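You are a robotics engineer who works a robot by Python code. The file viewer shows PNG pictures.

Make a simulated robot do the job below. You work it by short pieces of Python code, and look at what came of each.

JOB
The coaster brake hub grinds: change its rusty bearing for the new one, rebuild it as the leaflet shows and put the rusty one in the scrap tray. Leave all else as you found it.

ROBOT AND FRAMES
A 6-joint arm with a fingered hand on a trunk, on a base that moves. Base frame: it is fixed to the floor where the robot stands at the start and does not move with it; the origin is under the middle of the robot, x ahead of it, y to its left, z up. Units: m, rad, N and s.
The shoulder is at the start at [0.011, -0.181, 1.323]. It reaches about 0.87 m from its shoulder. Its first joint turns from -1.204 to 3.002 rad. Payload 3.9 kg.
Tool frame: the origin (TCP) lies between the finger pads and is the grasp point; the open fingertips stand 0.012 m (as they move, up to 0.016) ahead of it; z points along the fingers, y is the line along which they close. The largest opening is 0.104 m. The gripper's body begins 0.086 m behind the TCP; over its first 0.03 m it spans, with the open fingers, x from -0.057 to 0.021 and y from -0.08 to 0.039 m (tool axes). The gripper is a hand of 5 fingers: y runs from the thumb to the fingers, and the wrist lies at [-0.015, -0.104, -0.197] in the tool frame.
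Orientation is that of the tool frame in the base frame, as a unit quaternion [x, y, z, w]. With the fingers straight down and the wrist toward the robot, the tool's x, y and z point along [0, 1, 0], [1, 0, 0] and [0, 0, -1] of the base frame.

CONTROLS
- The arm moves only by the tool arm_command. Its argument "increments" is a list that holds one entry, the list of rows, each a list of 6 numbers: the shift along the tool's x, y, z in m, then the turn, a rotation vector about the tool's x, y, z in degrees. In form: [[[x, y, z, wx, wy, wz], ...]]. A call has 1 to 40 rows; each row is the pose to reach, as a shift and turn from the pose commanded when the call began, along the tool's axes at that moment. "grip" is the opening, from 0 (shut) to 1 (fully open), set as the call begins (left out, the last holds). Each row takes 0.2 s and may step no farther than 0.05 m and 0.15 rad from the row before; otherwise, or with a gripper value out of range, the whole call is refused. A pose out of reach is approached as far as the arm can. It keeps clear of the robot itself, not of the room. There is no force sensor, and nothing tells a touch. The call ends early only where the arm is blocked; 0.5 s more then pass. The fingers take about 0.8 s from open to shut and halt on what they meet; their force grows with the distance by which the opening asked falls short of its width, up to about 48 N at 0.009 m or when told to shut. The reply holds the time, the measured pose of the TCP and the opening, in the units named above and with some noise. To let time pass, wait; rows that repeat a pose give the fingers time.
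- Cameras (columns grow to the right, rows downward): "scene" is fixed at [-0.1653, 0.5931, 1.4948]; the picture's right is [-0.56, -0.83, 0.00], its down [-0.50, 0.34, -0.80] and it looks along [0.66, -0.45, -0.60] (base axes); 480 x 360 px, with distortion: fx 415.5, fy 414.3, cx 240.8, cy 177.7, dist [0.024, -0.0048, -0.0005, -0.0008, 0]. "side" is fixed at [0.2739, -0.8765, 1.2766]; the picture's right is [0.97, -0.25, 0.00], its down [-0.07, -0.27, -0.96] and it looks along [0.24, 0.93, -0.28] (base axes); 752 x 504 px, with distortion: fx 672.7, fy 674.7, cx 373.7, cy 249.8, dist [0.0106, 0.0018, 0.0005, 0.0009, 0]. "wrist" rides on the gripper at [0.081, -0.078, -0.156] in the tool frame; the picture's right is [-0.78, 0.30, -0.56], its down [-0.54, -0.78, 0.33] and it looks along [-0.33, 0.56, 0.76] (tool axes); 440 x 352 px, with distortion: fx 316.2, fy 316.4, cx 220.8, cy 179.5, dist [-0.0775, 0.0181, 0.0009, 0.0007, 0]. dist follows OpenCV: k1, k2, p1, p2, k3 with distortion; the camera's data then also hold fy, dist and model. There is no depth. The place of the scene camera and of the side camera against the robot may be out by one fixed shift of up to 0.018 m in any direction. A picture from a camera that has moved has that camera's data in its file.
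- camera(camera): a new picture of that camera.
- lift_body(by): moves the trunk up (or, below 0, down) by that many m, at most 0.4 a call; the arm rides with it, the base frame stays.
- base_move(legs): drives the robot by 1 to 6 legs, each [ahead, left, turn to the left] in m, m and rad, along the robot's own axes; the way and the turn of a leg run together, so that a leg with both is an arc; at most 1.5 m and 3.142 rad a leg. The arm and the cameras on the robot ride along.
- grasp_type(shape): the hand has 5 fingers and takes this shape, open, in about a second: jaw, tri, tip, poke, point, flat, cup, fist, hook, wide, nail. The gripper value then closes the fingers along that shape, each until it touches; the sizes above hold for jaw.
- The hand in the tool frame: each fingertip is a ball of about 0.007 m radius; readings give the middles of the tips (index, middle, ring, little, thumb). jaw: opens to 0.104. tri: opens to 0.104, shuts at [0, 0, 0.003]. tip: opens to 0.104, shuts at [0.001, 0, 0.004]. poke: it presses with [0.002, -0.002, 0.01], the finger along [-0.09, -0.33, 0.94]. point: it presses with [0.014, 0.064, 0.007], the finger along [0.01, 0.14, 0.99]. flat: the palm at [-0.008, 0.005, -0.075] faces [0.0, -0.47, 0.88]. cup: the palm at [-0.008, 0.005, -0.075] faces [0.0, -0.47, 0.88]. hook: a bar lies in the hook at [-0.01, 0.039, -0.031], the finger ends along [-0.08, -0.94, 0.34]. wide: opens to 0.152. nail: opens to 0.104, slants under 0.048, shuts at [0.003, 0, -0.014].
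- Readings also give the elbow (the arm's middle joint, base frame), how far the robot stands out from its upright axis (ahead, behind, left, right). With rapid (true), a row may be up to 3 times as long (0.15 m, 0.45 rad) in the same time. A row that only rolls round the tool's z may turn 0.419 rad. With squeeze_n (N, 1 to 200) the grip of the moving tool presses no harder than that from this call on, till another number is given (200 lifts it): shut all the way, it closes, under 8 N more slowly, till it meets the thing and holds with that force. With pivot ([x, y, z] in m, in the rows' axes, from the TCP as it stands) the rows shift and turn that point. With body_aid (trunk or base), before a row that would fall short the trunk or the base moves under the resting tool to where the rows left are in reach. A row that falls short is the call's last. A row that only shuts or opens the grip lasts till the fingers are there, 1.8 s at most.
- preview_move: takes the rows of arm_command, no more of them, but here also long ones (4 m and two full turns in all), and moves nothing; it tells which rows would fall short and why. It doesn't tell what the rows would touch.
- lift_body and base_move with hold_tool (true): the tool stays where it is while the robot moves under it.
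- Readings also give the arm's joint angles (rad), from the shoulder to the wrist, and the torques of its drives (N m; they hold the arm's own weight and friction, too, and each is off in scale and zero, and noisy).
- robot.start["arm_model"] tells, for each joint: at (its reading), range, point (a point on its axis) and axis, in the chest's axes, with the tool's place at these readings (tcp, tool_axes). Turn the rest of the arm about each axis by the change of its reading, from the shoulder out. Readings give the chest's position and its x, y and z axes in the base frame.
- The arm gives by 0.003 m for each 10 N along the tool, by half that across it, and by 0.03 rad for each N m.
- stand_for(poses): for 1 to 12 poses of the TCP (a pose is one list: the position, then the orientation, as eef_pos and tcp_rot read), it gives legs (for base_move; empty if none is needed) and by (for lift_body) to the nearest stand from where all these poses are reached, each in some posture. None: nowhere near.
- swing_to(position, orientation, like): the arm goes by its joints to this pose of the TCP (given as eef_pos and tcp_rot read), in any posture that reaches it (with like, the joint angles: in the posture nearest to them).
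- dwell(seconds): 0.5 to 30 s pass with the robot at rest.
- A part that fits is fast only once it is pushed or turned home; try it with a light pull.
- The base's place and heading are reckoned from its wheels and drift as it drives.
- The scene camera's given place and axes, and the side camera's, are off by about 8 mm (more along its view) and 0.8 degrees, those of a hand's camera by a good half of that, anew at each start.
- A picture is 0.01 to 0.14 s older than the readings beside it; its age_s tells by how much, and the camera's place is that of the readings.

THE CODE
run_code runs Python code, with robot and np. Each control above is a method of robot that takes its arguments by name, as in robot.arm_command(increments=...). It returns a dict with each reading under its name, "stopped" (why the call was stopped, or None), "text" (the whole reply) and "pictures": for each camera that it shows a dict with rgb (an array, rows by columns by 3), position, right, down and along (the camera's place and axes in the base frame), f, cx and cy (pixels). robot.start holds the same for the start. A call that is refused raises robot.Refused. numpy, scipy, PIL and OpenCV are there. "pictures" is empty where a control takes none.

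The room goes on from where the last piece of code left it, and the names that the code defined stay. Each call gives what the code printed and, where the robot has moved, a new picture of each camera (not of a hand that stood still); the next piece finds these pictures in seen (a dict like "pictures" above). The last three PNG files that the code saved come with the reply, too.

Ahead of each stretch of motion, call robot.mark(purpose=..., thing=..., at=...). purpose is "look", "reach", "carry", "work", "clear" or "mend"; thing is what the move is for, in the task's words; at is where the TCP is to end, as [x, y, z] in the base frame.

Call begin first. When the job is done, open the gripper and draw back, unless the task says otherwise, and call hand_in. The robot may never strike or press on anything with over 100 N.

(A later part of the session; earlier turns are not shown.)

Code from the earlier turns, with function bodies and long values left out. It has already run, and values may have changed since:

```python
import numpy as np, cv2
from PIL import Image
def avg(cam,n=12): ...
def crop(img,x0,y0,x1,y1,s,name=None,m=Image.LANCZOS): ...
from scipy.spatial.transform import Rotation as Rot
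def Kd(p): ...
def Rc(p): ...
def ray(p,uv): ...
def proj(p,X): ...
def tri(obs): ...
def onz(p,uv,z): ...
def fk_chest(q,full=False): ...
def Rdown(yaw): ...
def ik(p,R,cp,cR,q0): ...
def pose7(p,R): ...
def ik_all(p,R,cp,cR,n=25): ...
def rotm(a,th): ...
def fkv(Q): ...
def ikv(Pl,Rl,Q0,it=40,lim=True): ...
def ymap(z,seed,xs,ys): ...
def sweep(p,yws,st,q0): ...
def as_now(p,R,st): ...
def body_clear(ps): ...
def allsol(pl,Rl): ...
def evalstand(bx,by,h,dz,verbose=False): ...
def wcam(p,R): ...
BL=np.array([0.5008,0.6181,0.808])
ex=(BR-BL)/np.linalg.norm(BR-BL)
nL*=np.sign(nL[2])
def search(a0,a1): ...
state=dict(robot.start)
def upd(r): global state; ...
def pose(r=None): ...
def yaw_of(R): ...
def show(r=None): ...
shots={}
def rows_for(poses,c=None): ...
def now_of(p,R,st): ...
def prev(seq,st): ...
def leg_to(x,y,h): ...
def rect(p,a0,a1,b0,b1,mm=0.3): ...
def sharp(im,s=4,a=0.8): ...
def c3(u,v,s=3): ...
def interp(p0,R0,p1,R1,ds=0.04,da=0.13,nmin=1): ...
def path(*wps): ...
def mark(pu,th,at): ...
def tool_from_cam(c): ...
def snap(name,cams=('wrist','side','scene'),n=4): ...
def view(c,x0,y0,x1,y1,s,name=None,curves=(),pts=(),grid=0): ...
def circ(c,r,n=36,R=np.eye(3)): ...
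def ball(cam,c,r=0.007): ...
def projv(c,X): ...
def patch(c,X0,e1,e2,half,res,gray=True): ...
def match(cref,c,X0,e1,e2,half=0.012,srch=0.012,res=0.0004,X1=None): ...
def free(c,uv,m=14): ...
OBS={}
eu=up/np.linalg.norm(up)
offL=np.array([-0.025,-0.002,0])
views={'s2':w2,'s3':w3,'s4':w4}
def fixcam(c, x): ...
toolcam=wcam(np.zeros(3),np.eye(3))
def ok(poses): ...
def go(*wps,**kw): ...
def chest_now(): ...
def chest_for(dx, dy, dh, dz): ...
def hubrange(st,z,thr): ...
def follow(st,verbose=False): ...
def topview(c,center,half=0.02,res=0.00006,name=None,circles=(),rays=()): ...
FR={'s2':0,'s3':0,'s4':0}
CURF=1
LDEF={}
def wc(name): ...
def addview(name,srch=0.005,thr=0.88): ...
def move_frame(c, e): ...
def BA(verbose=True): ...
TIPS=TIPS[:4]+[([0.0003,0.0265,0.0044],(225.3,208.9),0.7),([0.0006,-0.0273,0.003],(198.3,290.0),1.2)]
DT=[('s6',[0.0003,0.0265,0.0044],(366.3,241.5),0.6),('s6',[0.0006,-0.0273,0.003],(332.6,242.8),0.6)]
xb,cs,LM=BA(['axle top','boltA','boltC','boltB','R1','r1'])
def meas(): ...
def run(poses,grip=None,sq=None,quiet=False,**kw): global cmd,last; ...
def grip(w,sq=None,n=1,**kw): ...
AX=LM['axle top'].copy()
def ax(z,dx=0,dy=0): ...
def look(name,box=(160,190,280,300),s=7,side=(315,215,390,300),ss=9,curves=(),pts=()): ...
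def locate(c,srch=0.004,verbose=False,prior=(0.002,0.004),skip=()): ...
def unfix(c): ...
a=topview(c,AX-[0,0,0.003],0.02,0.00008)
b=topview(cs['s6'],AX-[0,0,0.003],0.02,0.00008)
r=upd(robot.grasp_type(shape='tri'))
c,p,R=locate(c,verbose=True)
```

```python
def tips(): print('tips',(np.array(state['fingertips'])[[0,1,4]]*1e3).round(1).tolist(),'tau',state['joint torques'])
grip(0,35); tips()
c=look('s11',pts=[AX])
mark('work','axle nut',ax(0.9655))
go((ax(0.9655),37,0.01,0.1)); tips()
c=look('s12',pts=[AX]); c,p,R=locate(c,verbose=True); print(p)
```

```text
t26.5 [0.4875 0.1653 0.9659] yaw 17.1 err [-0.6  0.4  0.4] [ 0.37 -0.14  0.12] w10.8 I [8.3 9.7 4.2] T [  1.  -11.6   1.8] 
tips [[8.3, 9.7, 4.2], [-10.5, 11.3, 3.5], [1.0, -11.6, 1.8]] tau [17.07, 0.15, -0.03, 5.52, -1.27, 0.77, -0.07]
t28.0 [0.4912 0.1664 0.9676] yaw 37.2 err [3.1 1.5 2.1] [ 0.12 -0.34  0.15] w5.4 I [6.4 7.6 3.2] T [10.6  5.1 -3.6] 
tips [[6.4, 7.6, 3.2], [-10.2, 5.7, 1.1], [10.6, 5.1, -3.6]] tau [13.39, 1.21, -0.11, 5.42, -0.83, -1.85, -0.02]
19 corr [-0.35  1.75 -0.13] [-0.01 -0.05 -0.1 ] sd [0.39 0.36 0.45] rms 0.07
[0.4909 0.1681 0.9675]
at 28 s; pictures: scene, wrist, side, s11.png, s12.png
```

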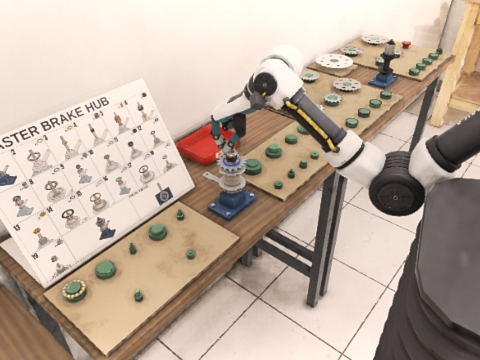

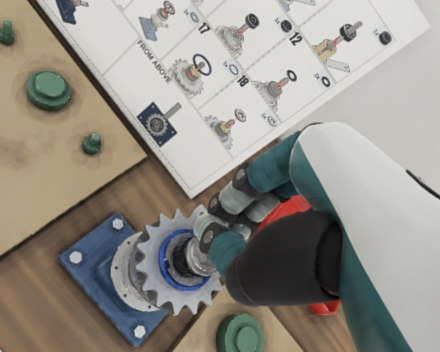

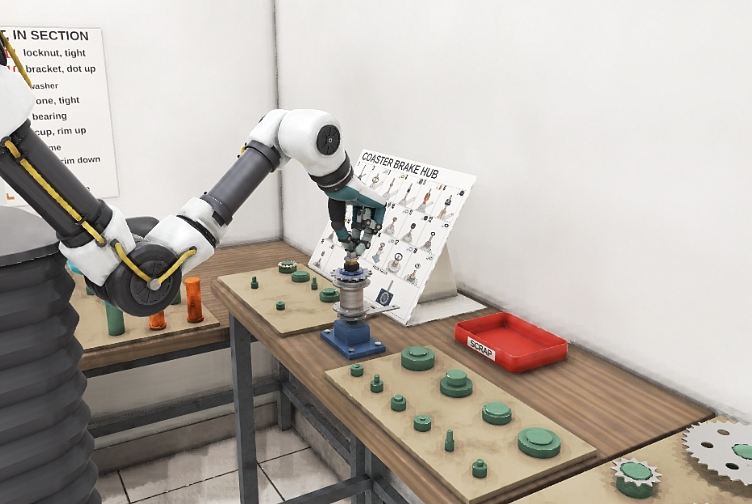

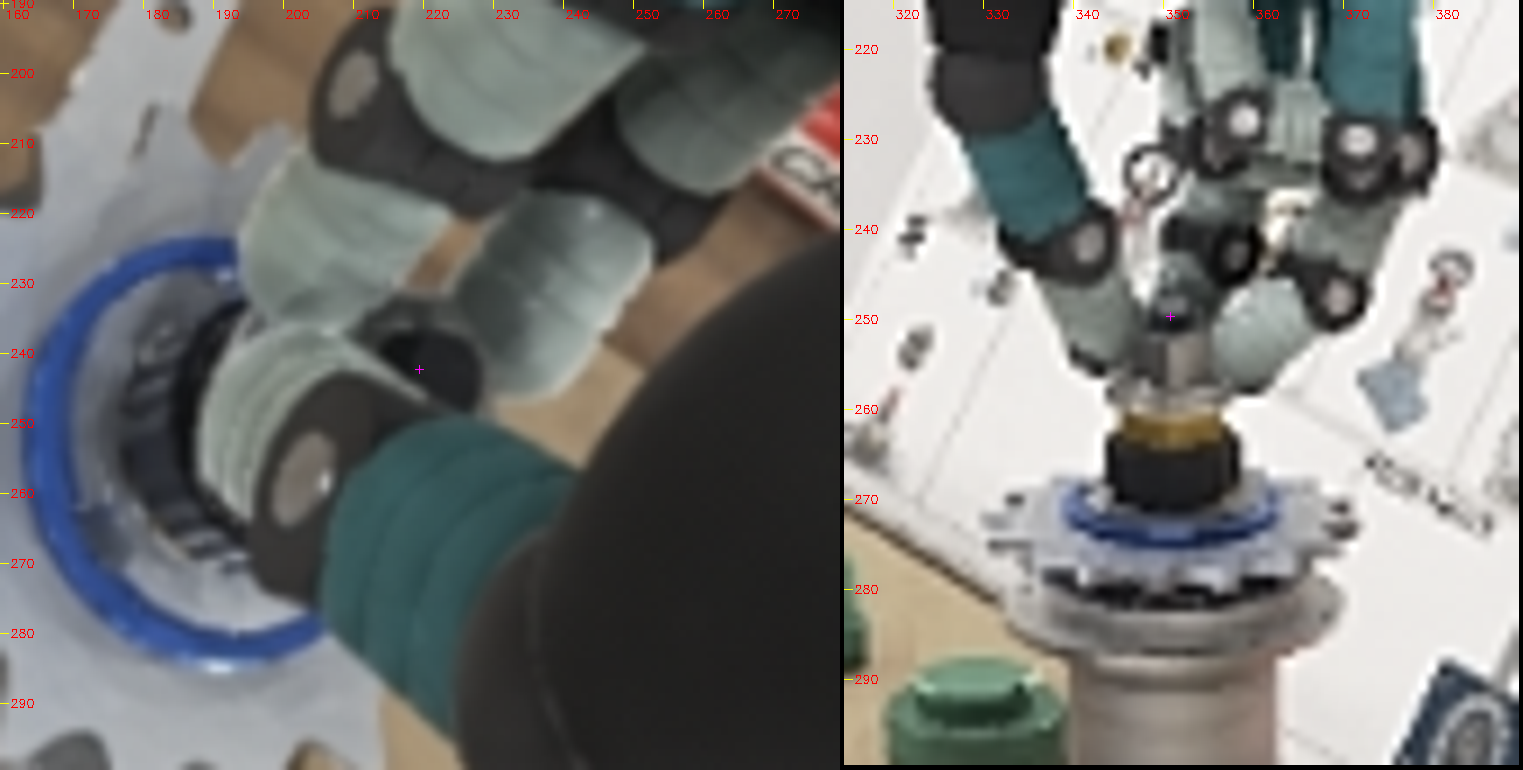

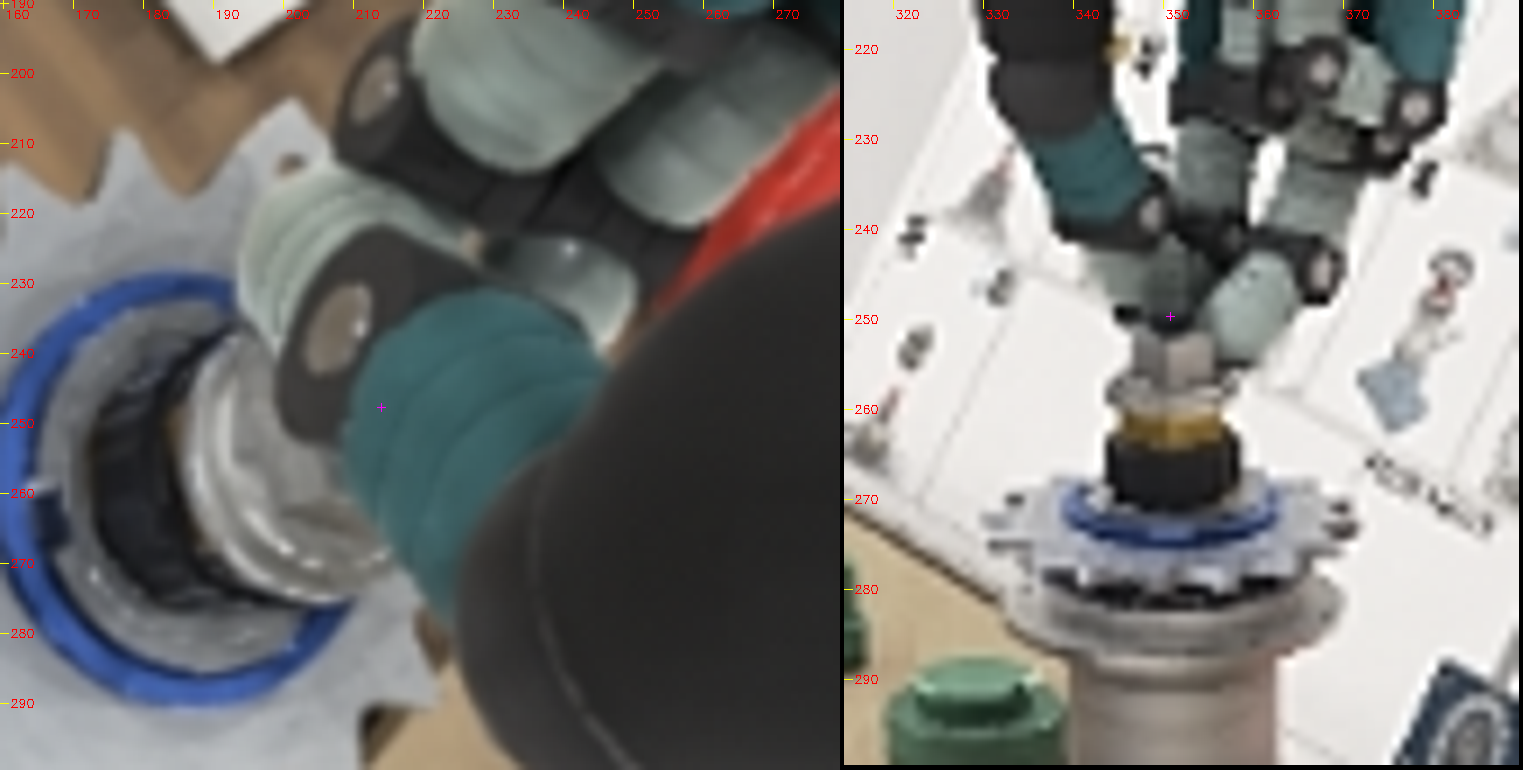

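```python
mark('mend','axle nut',ax(0.9655))
grip(0.036); tips()
c=look('s13',pts=[AX]); c,p,R=locate(c,verbose=True); print(p)
c10,_,_=locate(wc('s10'))
a=topview(c,AX-[0,0,0.003],0.016,0.00006); b=topview(c10,AX-[0,0,0.003],0.016,0.00006)
Image.fromarray(np.concatenate([a,b],1)).save('a.png')
```

```text
t29.4 [0.4869 0.1633 0.9665] yaw 37.1 err [-1.2 -1.6  1. ] [0.05 0.05 0.05] w36.7 I [ 9.2 24.9  4.6] T [  0.7 -25.6   2.6] 
tips [[9.2, 24.9, 4.6], [-9.3, 24.8, 4.7], [0.7, -25.6, 2.6]] tau [17.64, 0.77, -0.15, 5.45, -0.47, 0.95, 0.06]
20 corr [0.15 1.98 0.27] [-0.05 -0.21 -0.16] sd [0.2  0.15 0.26] rms 0.07
[0.4871 0.1653 0.9667]
at 29 s; pictures: scene, wrist, side, s13.png, a.png
```

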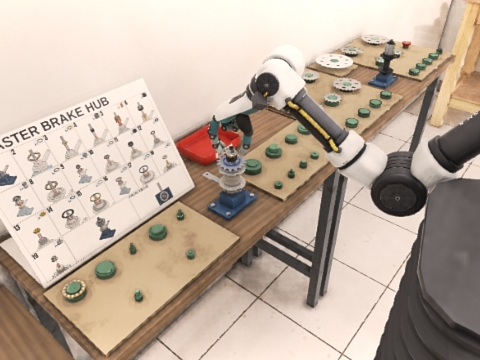

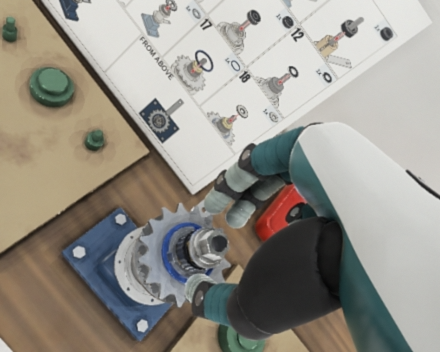

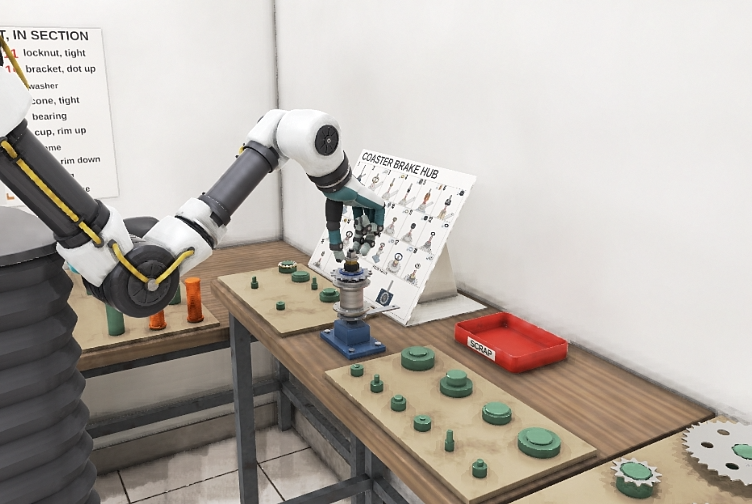

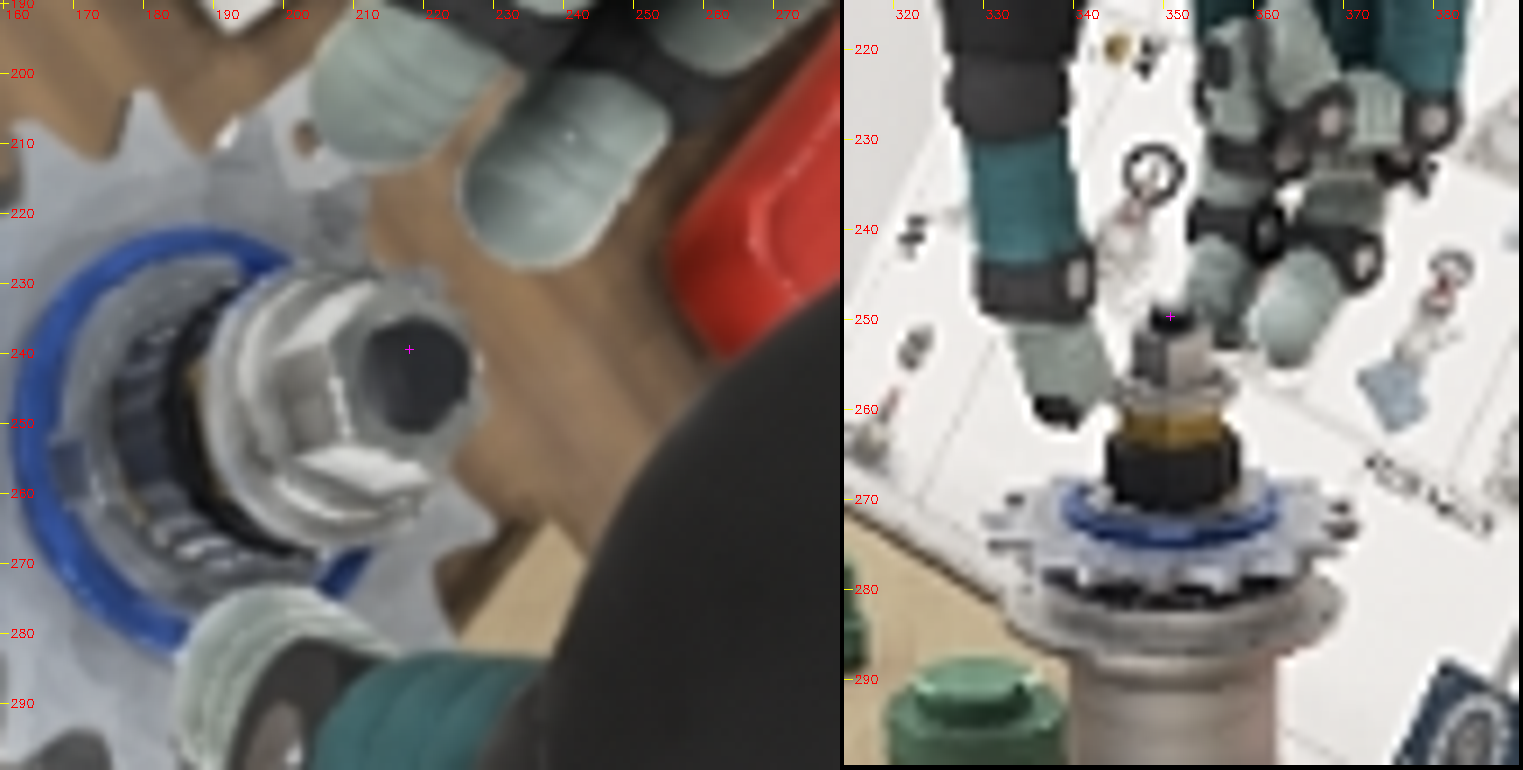

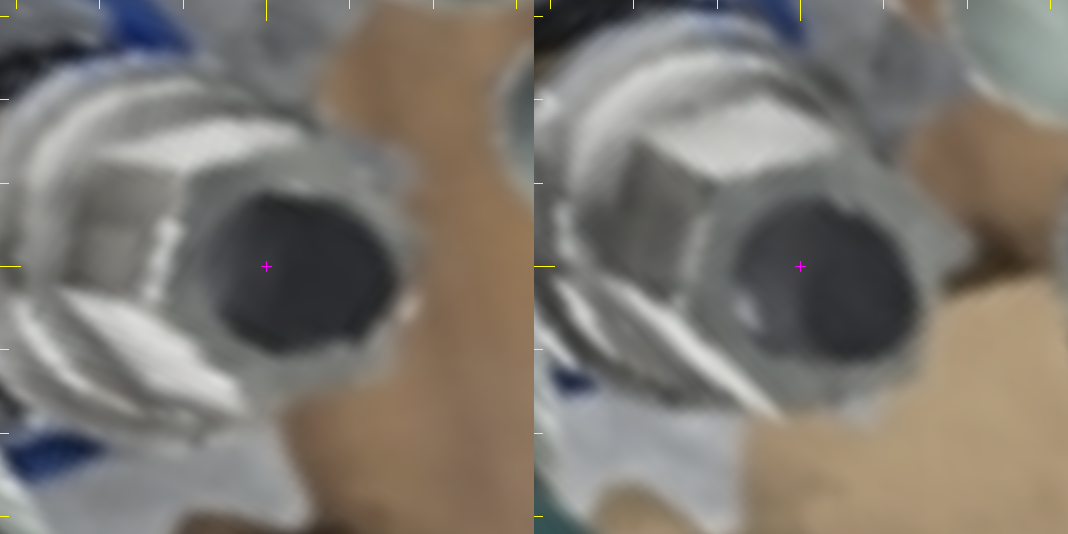

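```python
def axo(z,yaw,ox=0,oy=0):  # TCP such that the axle lies at tool (ox,oy)
    R=Rdown(yaw); return ax(z)-R[:,0]*ox-R[:,1]*oy
mark('work','axle nut',axo(0.9648,39,0.004))
go((axo(0.9648,39,0.004)+[0.0008,-0.0004,0],39),grip=0.024); tips()
grip(0.007,35); tips()
c=look('s14',pts=[AX]); c,p,R=locate(c,verbose=True); print(p)
```

```text
t30.1 [0.4914 0.1609 0.965 ] yaw 39.1 err [-0.  -0.5  0.2] [0.11 0.07 0.07] w24.5 I [ 8.2 16.2  3.1] T [ -0.6 -16.    2.1] 
tips [[8.2, 16.2, 3.1], [-9.2, 17.5, 2.7], [-0.6, -16.0, 2.1]] tau [17.93, 0.19, -0.05, 5.57, -0.59, 0.89, 0.04]
t31.5 [0.4914 0.1608 0.9657] yaw 39.0 err [-0.  -0.5  0.9] [ 0.16 -0.   -0.01] w12.0 I [ 9.5 12.9  3.5] T [  0.7 -12.3   2. ] 
tips [[9.5, 12.9, 3.5], [-9.3, 8.5, 3.2], [0.7, -12.3, 2.0]] tau [17.36, 0.68, 0.0, 5.17, -0.43, 0.64, 0.01]
20 corr [-0.57  1.36  0.95] [-0.19 -0.05 -0.19] sd [0.2  0.17 0.27] rms 0.08
[0.4908 0.1622 0.9666]
at 31 s; pictures: scene, wrist, side, s14.png
```

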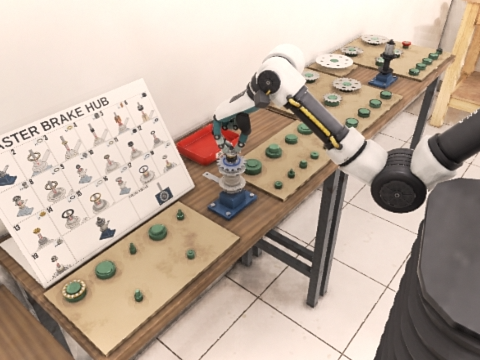

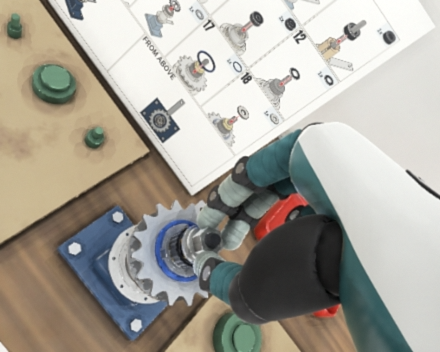

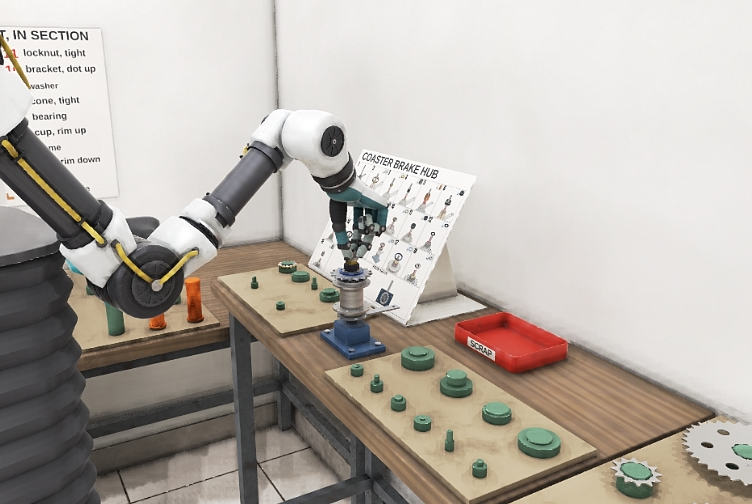

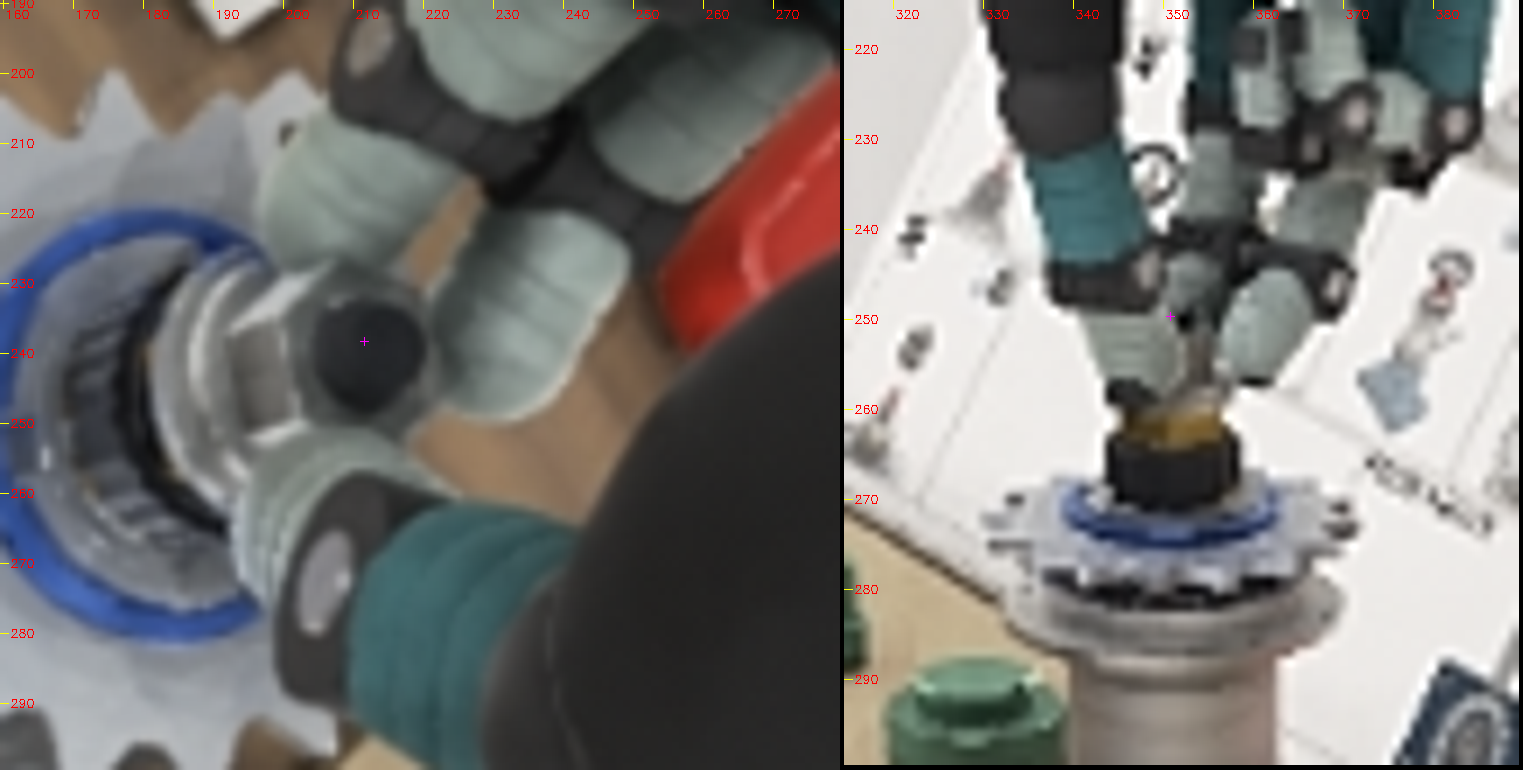

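```python
c14=c; c13,_,_=locate(wc('s13'))
a=topview(c14,AX-[0,0,0.003],0.016,0.00006); b=topview(c13,AX-[0,0,0.003],0.016,0.00006)
Image.fromarray(np.concatenate([a,b],1)).save('a.png')
```

```text
at 31 s; pictures: a.png
```

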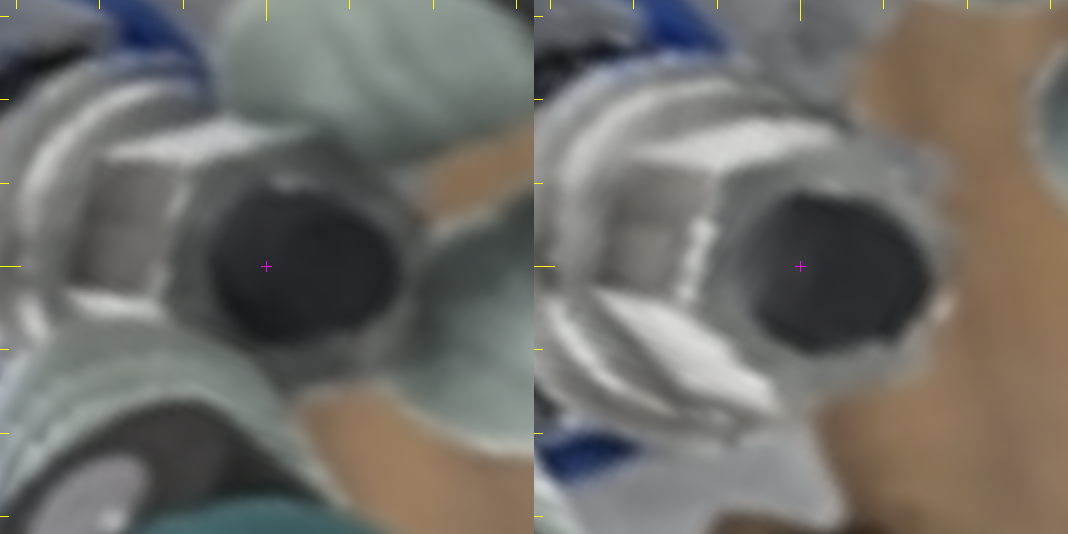

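```python
grip(0.0,200); tips()
c=look('s15',pts=[AX]); c15,p,R=locate(c,verbose=True); print(p)
go((axo(0.9648,51,0.004)+[0.0008,-0.0004,0],51,0.01,0.07)); tips()
c=look('s16',pts=[AX]); c16,p,R=locate(c,verbose=True); print(p)
a=topview(c15,AX-[0,0,0.003],0.016,0.00006); b=topview(c16,AX-[0,0,0.003],0.016,0.00006)
Image.fromarray(np.concatenate([a,b],1)).save('a.png')
```

```text
t32.2 [0.4908 0.1598 0.9669] yaw 38.9 err [-0.6 -1.6  2.1] [ 0.13 -0.08 -0.11] w9.0 I [ 9.5 12.9  3.5] T [  1.5 -12.4   1.9] 
tips [[9.5, 12.9, 3.5], [-11.3, 7.2, 3.1], [1.5, -12.4, 1.9]] tau [16.03, -0.45, -0.1, 4.86, -0.17, 0.52, 0.03]
19 corr [0.3  1.7  0.04] [-0.03  0.   -0.08] sd [0.39 0.35 0.46] rms 0.10
[0.4911 0.1615 0.967 ]
t33.4 [0.4891 0.1599 0.9684] yaw 51.2 err [-2.9 -2.   3.6] [ 0.29 -0.16  0.2 ] w6.6 I [ 4.5 13.5  4.3] T [ 2.2 -9.8  2.2] 
tips [[4.5, 13.5, 4.3], [-10.7, -2.8, -1.4], [2.2, -9.8, 2.2]] tau [17.47, 0.43, -0.13, 4.11, 0.03, 1.45, 0.02]
22 corr [ 0.31  1.37 -0.69] [0.02 0.05 0.02] sd [0.31 0.3  0.52] rms 0.09
[0.4894 0.1613 0.9677]
at 33 s; pictures: scene, wrist, side, s15.png, s16.png, a.png
```

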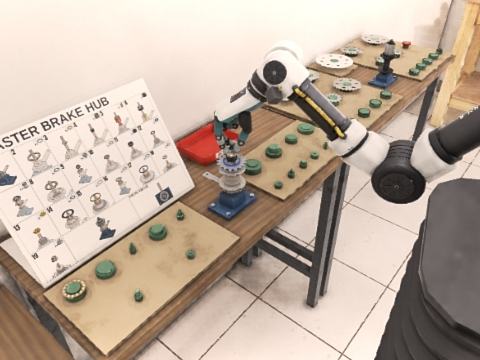

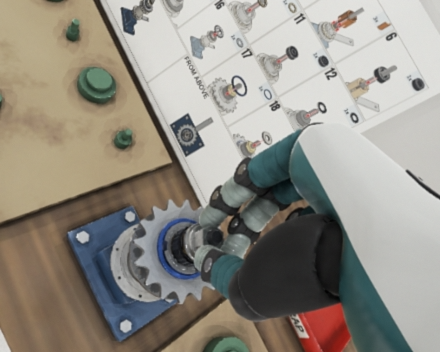

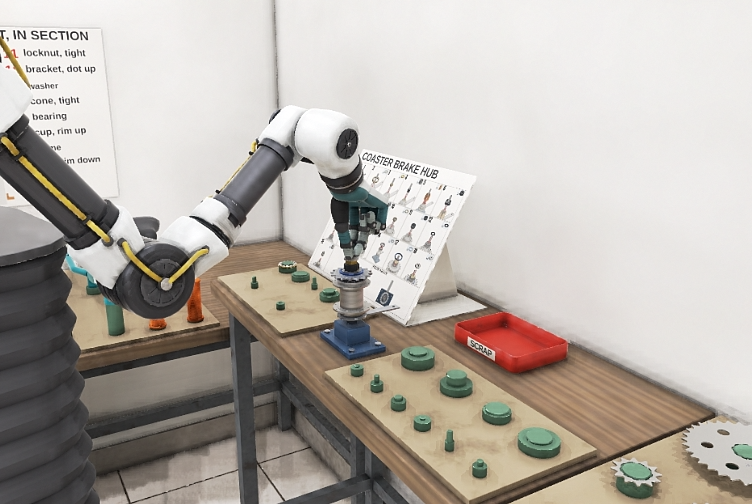

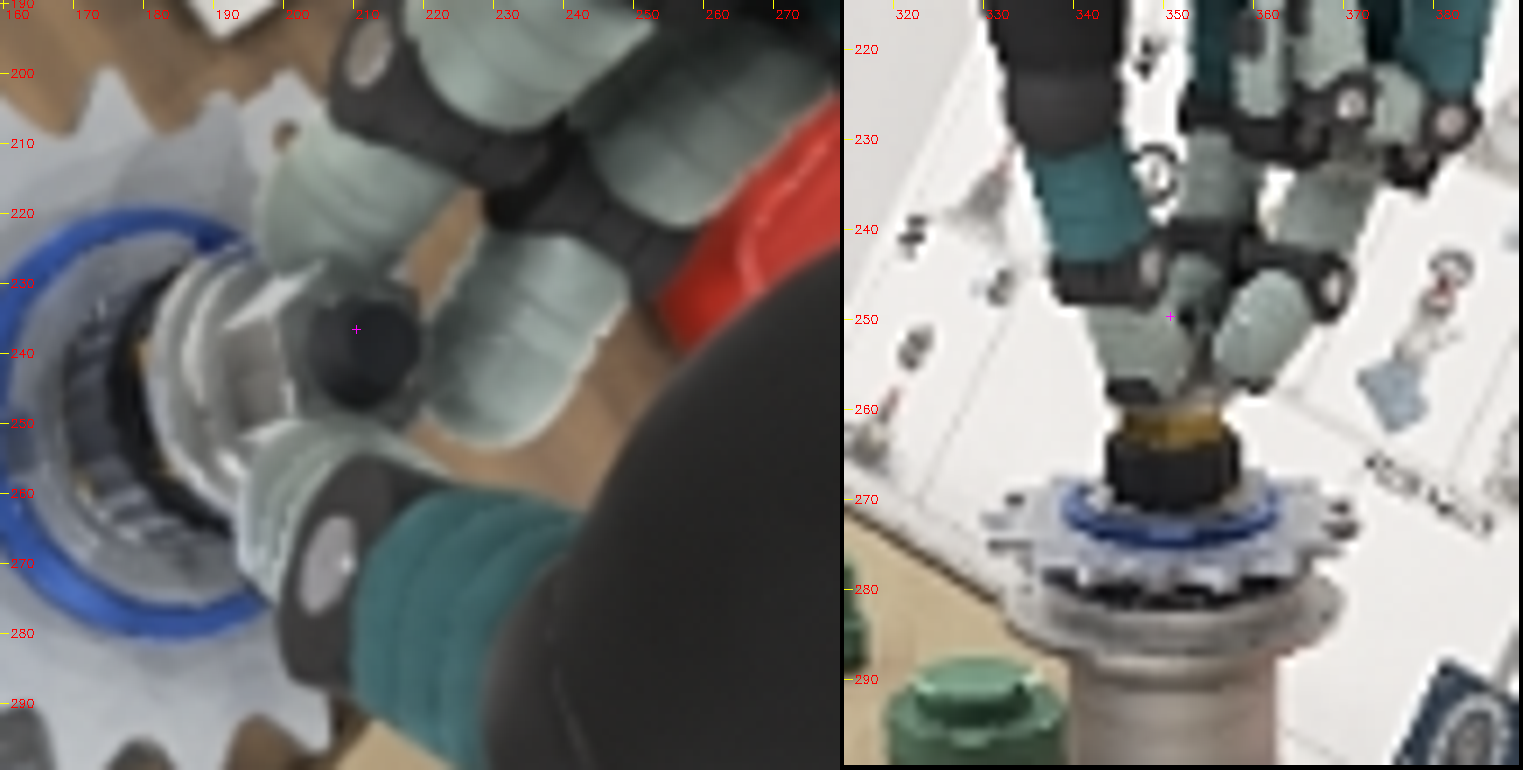

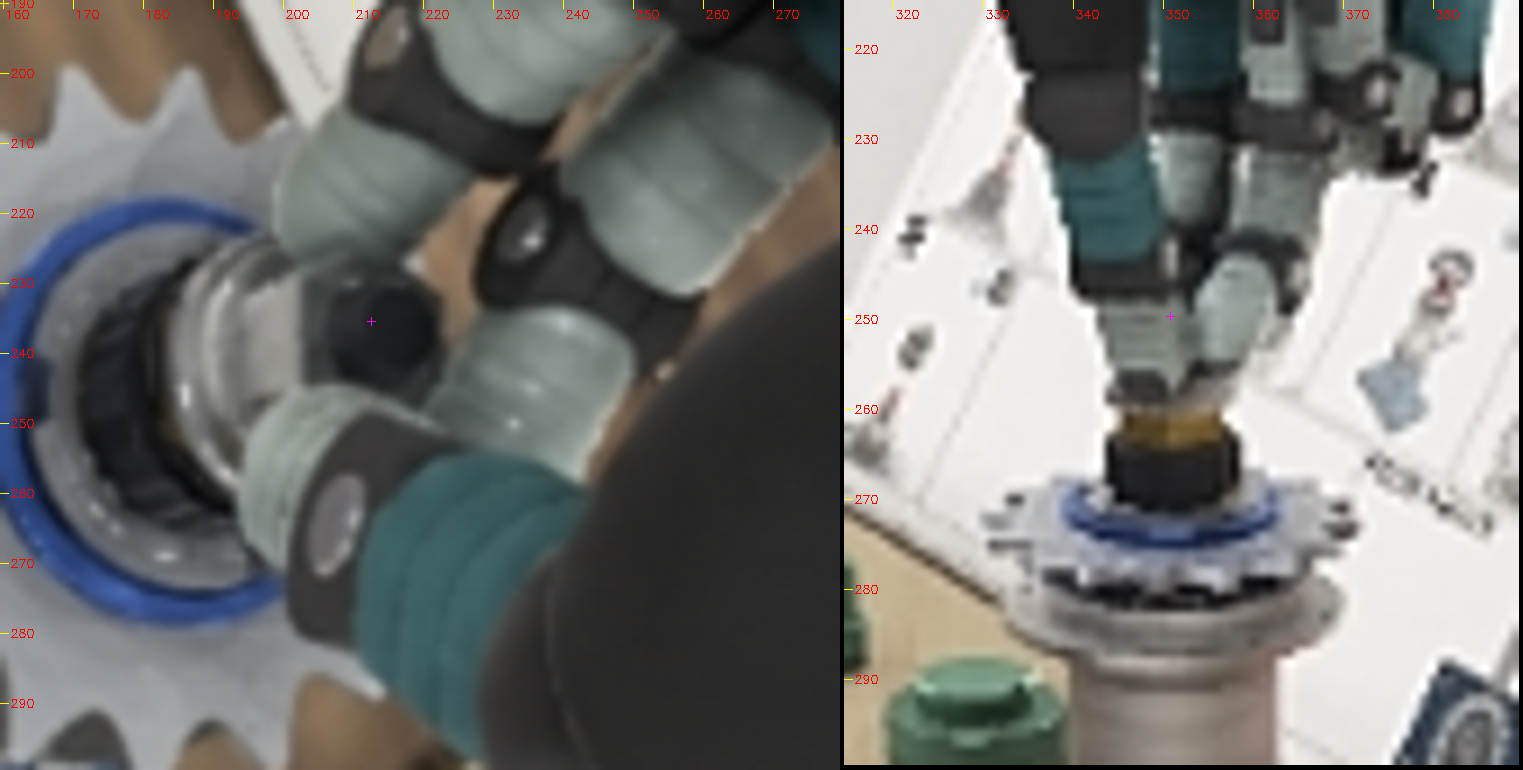

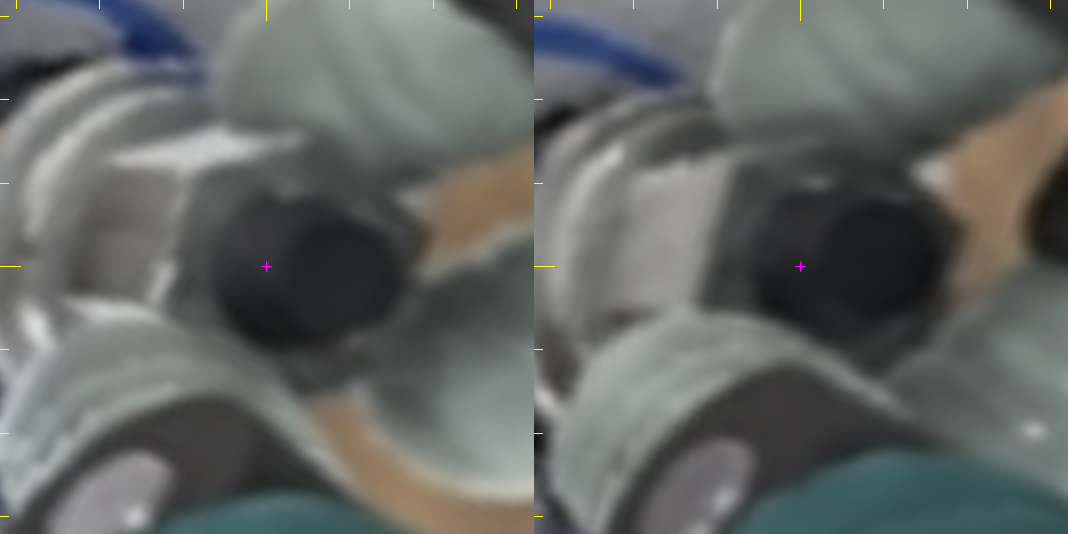

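```python
def Rt(yaw,psi): return Rdown(yaw)@Rot.from_euler('y',psi,degrees=True).as_matrix()   # psi>0: tool z leans to +x side (hand body to the right, +x up)
print(Rt(0,60).round(2))
cN,RN=chest_now(); qn=np.array(state['joint angles'])
def trace(seq,q0=None,verbose=False):
    q=(qn if q0 is None else q0).copy(); out=[]
    for p,R in seq:
        Q,en,sv,ps=ikv(((p-cN)@RN)[None],(RN.T@R)[None],q[None],it=6); q=Q[0]
        out.append((en[0]<1e-3 and sv[0]>0.025 and body_clear(ps)[0]>0.0,q,sv[0],body_clear(ps)[0],cN+RN@ps[0,2]))
    return out
for psi in(-75,-60,-45,-30,30,45,60,75):
    for y0 in (50,):
        o=trace([(ax(0.962),Rt(y0,s)) for s in np.linspace(0,psi,10)])
        if not all(x[0] for x in o): print(psi,y0,'tilt fails',[int(x[0]) for x in o],o[-1][1].round(2)); 
        q=o[-1][1]
        upw=trace([(ax(0.962),Rt(w,psi)) for w in range(y0,y0+131,5)],q); dn=trace([(ax(0.962),Rt(w,psi)) for w in range(y0,y0-131,-5)],q)
        nu=next((i for i,x in enumerate(upw) if not x[0]),len(upw)); nd=next((i for i,x in enumerate(dn) if not x[0]),len(dn))
        print('psi',psi,'yaw range',y0-5*(nd-1),y0+5*(nu-1),'q',q.round(2),'elbow',o[-1][4].round(2),'ends',dn[min(nd,26)][1].round(2),upw[min(nu,26)][1].round(2))
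```

```text
[[ 0.    1.    0.  ]
 [ 0.5   0.    0.87]
 [ 0.87  0.   -0.5 ]]
-75 50 tilt fails [1, 1, 1, 0, 0, 0, 0, 0, 0, 0] [ 0.2  -0.35  0.    1.43 -1.5  -0.68 -0.2 ]
psi -75 yaw range 55 45 q [ 0.2  -0.35  0.    1.43 -1.5  -0.68 -0.2 ] elbow [0.02 0.05 0.98] ends [ 0.2  -0.35  0.    1.43 -1.5  -0.68 -0.2 ] [ 0.2  -0.35  0.    1.43 -1.5  -0.68 -0.2 ]
-60 50 tilt fails [1, 1, 1, 1, 0, 0, 0, 0, 0, 0] [ 0.26 -0.39  0.    1.56 -1.07 -0.83 -0.5 ]
psi -60 yaw range 55 45 q [ 0.26 -0.39  0.    1.56 -1.07 -0.83 -0.5 ] elbow [0.03 0.07 0.99] ends [ 0.26 -0.39  0.    1.56 -1.07 -0.83 -0.5 ] [ 0.26 -0.39  0.    1.56 -1.07 -0.83 -0.5 ]
-45 50 tilt fails [1, 1, 1, 1, 1, 0, 0, 0, 0, 0] [ 0.34 -0.35  0.    1.66 -0.73 -1.07 -0.62]
psi -45 yaw range 55 45 q [ 0.34 -0.35  0.    1.66 -0.73 -1.07 -0.62] elbow [0.05 0.07 1.  ] ends [ 0.34 -0.35  0.    1.66 -0.73 -1.07 -0.62] [ 0.34 -0.35  0.    1.66 -0.73 -1.07 -0.62]
-30 50 tilt fails [1, 1, 1, 1, 1, 1, 1, 1, 0, 0] [ 0.42 -0.25  0.    1.71 -0.43 -1.32 -0.57]
psi -30 yaw range 55 45 q [ 0.42 -0.25  0.    1.71 -0.43 -1.32 -0.57] elbow [0.09 0.06 1.  ] ends [ 0.42 -0.25  0.    1.71 -0.43 -1.32 -0.57] [ 0.42 -0.25  0.    1.71 -0.43 -1.32 -0.57]
psi 30 yaw range -15 90 q [ 0.57  0.32  0.    1.53  0.94 -1.54 -0.01] elbow [ 0.22 -0.08  1.03] ends [ 0.33 -0.15  0.    1.81 -0.36 -1.34  1.  ] [ 1.19  0.21  0.    0.43  0.87 -1.83 -1.  ]
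psi 45 yaw range -20 70 q [ 0.6   0.4   0.    1.36  1.22 -1.49  0.  ] elbow [ 0.24 -0.1   1.04] ends [ 0.2  -0.13  0.    1.87 -0.31 -1.1   1.21] [ 1.04  0.3   0.    0.62  1.13 -1.78 -0.57]
psi 60 yaw range -25 60 q [ 0.66  0.43  0.    1.13  1.47 -1.48 -0.04] elbow [ 0.25 -0.11  1.06] ends [ 0.09 -0.13  0.    1.86 -0.36 -0.79  1.47] [ 1.1   0.34  0.    0.36  1.3  -1.72 -0.51]
psi 75 yaw range -30 50 q [ 0.76  0.43  0.    0.79  1.67 -1.54 -0.13] elbow [ 0.27 -0.09  1.08] ends [ 0.01 -0.12  0.    1.71 -0.71 -0.41  2.01] [ 0.8   0.41  0.    0.76  1.66 -1.65 -0.15]
at 33 s; pictures: none, as the robot has not moved
```

```python
PC=np.array([0.0006,0,0.003])  # pinch centre in the tool frame
def pin(z,yaw,psi,dx=0,dy=0):
    R=Rt(yaw,psi); return ax(z,dx,dy)-R@PC,R
mark('mend','axle nut',ax(0.99))
grip(0.036)
p1,R1=pin(0.992,-5,55)
go((ax(0.985),40,0.01),(p1,R1,0.02,0.14))
r=upd(robot.grasp_type(shape='tip'))
c=look('s17',pts=[AX],side=None); c,p,R=locate(c,verbose=True); print(p,p1)
print(ok(path(pin(0.9612,-5,55),pin(0.9612,55,55),pin(0.9612,62,55))))
```

```text
t34.7 [0.4913 0.1612 0.964 ] yaw 51.4 err [-0.8 -0.7 -0.8] [0.3  0.01 0.38] w38.2 I [ 9.4 24.6  4.3] T [ -0.2 -26.8   1.5] 
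t37.7 [0.4865 0.1617 0.9947] yaw -4.9 err [-1.3 -0.4  1.5] [0.11 0.11 0.13] w37.9 I [ 9.4 24.6  4.3] T [ -0.2 -26.8   1.5] 
37 corr [ 0.34  0.59 -0.24] [-0.34  0.11 -0.4 ] sd [0.22 0.16 0.39] rms 0.07
[0.4869 0.1621 0.9949] [0.4879 0.1621 0.9932]
True
at 39 s; pictures: scene, wrist, side, s17.png
```

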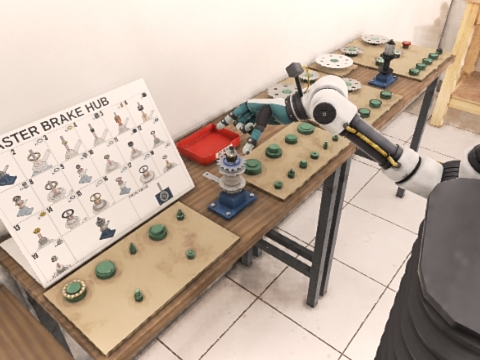

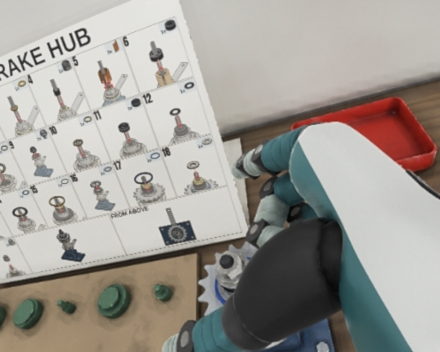

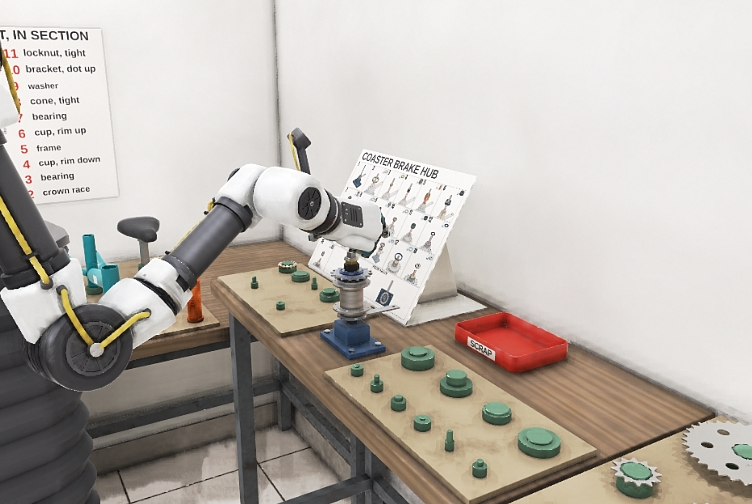

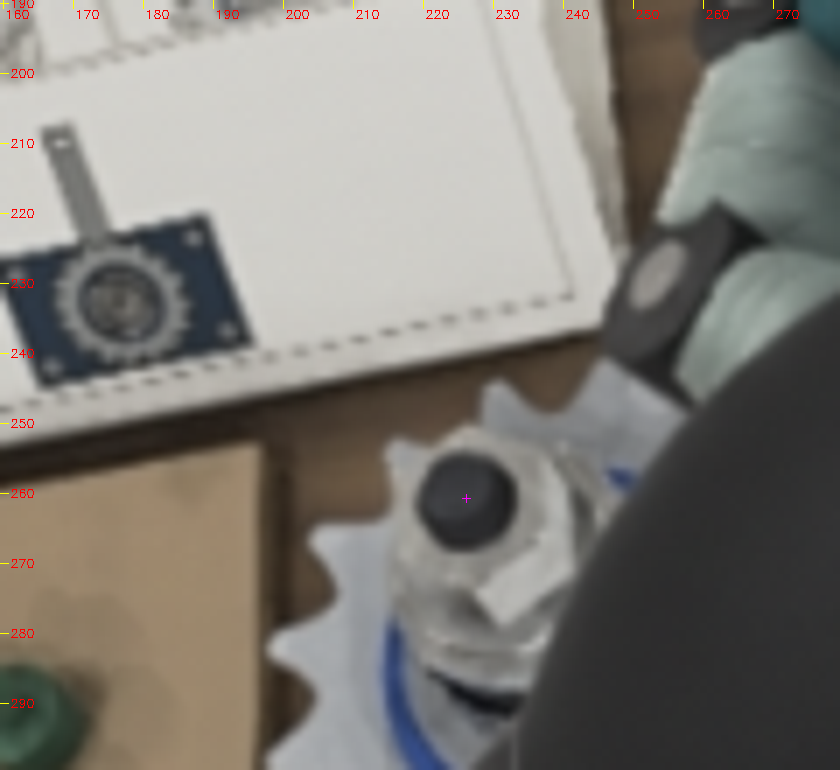

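```python
import inspect
for k in ('s10','s13','s17'): addview(k)
del OBS['axle top']; del LDEF['axle top']; LM.pop('axle top')
def BA(verbose=True):
    names=[k for k,o in OBS.items() if len(o)>1]; vn=list(views); nv=len(vn); nf=CURF
    X0=np.array([LM[k] if k in LM else tri([((cs[v] if v in cs else wc(v)),uv) for v,uv in OBS[k].items()])[0] for k in names])
    lf=np.array([k.startswith('lf') for k in names])
    ob={v:([i for i,k in enumerate(names) if v in OBS[k]],np.array([OBS[k][v] for k in names if v in OBS[k]])) for v in vn}
    TP=np.array([t[0] for t in TIPS]); TU=np.array([t[1] for t in TIPS]); TS=np.array([t[2] for t in TIPS])
    o1=6+6*nv; o2=o1+6*nf; o3=o2+3
    tc={v:tool_from_cam(views[v]) for v in vn if v in FR}
    # mean of the two noisy pose readings as prior
    pr={}
    for v in tc:
        pe,Re=pose(shots[v]['state']); pr[v]=np.r_[(pe-tc[v][0])/2,Rot.from_matrix(Re@tc[v][1].T).as_rotvec()/2]
    def cam1(x,i,v):
        e=x[6+6*i:12+6*i]
        if v in('S','D'): return fixcam(views[v],e)
        c=fixcam(views[v],x[:6]); Rr=Rot.from_rotvec(e[3:]).as_matrix(); p=tc[v][0]
        c['position']=p+Rr@(c['position']-p)+e[:3]; c['right'],c['down'],c['along']=Rc(c)@Rr.T
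        return move_frame(c,x[o1+6*FR[v]:o1+6*FR[v]+6]) if FR[v]<CURF else c
    fsd=np.tile([0.02,0.02,0.0004,0.0008,0.0008,0.02],nf)
    def f(x,c_):
        X=x[o3:].reshape(-1,3); pl=x[o2:o3]; r=[x[:3]/0.005,x[3:6]/0.009,x[o1:o2]/fsd]
        for i,v in enumerate(vn):
            e=x[6+6*i:12+6*i]; r+=[e[:3]/0.03,e[3:]/0.02] if v in('S','D') else [(e[:3]-pr[v][:3])/0.0005,(e[3:]-pr[v][3:])/0.0015]
            I,U=ob[v]
            if len(I): r.append(((projv(c_[v],X[I])-U)/np.where(lf[I],0.15,0.2 if v not in('S','D') else 0.5)[:,None]).ravel())
        r.append(((projv(fixcam(toolcam,x[:6]),TP)-TU)/TS[:,None]).ravel())
        for sn,tp,uv,sd in DT:
            e=x[6+6*vn.index(sn):][:3]; p,R=tc[sn]; r.append((projv(c_['D'],p+e+R@np.array(tp))-uv)/sd)
        Y=X[lf]-BL; r.append((Y@nL-pl[0]-pl[1]*(Y@ex)-pl[2]*(Y@eu))/0.0002)
        return np.concatenate(r)
    cams=lambda x:{v:cam1(x,i,v) for i,v in enumerate(vn)}
    x=np.r_[np.zeros(o3),X0.ravel()]; x[:6]=xb[:6]; x[o2]=offL@nL
    for it in range(10):
        c0=cams(x); r0=f(x,c0); J=np.empty((len(r0),len(x)))
        for j in range(len(x)):
            y=x.copy(); y[j]+=1e-6
            if j<6 or o1<=j<o2: c_=cams(y)
            elif j<o1: i=(j-6)//6; c_=dict(c0); c_[vn[i]]=cam1(y,i,vn[i])
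            else: c_=c0
            J[:,j]=(f(y,c_)-r0)/1e-6
        w=1/np.sqrt(np.sqrt(1+(r0/2)**2)) if it>1 else np.ones(len(r0)); Hh=(J*w[:,None]).T@(J*w[:,None]); dx=-np.linalg.solve(Hh,J.T@(w*w*r0)); x+=dx
        if np.abs(dx).max()<3e-5 and it>2: break
    c_=cams(x); X=x[o3:].reshape(-1,3); sd=np.sqrt(np.diag(np.linalg.inv(Hh)))
    print('chi2 %.0f/%d'%((f(x,c_)**2).sum(),len(r0)-len(x)),'wrist',(x[:3]*1e3).round(2),np.degrees(x[3:6]).round(2),'sd',(sd[:3]*1e3).round(2),np.degrees(sd[3:6]).round(2),'frames',(x[o1:o2]*1e3).round(1))
    print('rms',{v:float(np.sqrt(((projv(c_[v],X[ob[v][0]])-ob[v][1])**2).mean()).round(2)) for v in vn if len(ob[v][0])})
    print('tips',(projv(fixcam(toolcam,x[:6]),TP)-TU).round(1).tolist())
    for i,k in enumerate(names):
        if not lf[i] and (verbose is True or k in verbose): print(k,X[i],(sd[o3+3*i:o3+3+3*i]*1e3).round(1))
    return x,c_,dict(zip(names,X))
xb,cs,LM=BA(['boltA','boltC','boltB','R1','r1']); print((LM['boltB']+LM['boltC'])/2)
for k in('s6','s9','s10','s13','s17'):
    p,R=tool_from_cam(unfix(cs[k])); print(k,p,((p-shots[k]['cmd'][0])*1e3).round(1),((shots[k]['cmd'][1].T@(p-shots[k]['cmd'][0]))*1e3).round(1),np.degrees(Rot.from_matrix(R@shots[k]['cmd'][1].T).as_rotvec()).round(2))
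ims=[topview(cs[k],[0.4879,0.1645,0.9312],0.025,0.0001,None,[0.0195]) for k in('s6','s9','s10')]
Image.fromarray(np.concatenate(ims,1)).save('a.png')
```

```text
s10 18 [('boltA', 0.98, [-0.0, -0.2]), ('boltC', 0.98, [-0.0, -0.2]), ('armhole', 0.99, [-0.1, -0.4]), ('matcornerL', 0.99, [-0.3, -0.3]), ('axle top', 0.89, [0.5, -0.9])]
s13 20 [('boltA', 0.99, [-0.0, 2.1]), ('boltC', 0.99, [-0.0, 2.0]), ('boltB', 0.98, [0.1, 2.2]), ('matcornerL', 0.99, [-0.2, 1.6]), ('axle top', 0.93, [1.1, 3.3])]
s17 43 [('matcornerL', 0.98, [-1.4, 0.0]), ('axle top', 0.9, [0.4, 0.4])]
chi2 135/514 wrist [ 0.96 -2.49  6.15] [-0.06 -0.16  0.16] sd [0.4  0.37 0.8 ] [0.08 0.09 0.15] frames [ 0.4  0.4 -0.1  0.   0.2 -0.2]
rms {'s2': 0.07, 's3': 0.05, 's4': 0.05, 'S': 0.2, 'D': 0.17, 's5': 0.05, 's6': 0.11, 's9': 0.06, 's8': 0.08, 's10': 0.04, 's13': 0.03, 's17': 0.04}
tips [[0.0, 0.6], [-0.1, -1.0], [0.1, 1.7], [-0.7, -0.0], [-0.1, -1.4], [-0.9, -1.8]]
boltA [0.4527 0.2006 0.8139] [0.5 0.5 1.2]
boltC [0.5013 0.2139 0.8139] [0.5 0.5 1.2]
R1 [0.5679 0.0446 0.8293] [1.3 1.8 1.7]
r1 [0.4672 0.0369 0.8218] [1.1 1.8 1.8]
boltB [0.4768 0.1135 0.8134] [0.6 0.6 1.4]
[0.4891 0.1637 0.8136]
s6 [0.4867 0.1638 0.9856] [-1.3  1.3  1.6] [ 1.1 -1.5 -1.6] [ 0.05 -0.15  0.02]
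s9 [0.4876 0.1644 0.9658] [-0.6 -0.5  0.3] [ 0.1 -0.7 -0.3] [ 0.09 -0.15  0.07]
s10 [0.4888 0.1644 0.9661] [ 0.7 -0.5  0.6] [-0.7  0.5 -0.6] [0.2  0.11 0.18]
s13 [0.4876 0.1642 0.9665] [-0.5 -0.6  1. ] [-0.2 -0.8 -1. ] [ 0.01 -0.03  0.08]
s17 [0.4871 0.1605 0.9943] [-0.8 -1.6  1.1] [-0.  -0.7 -2. ] [0.02 0.13 0.17]
at 39 s; pictures: a.png
```

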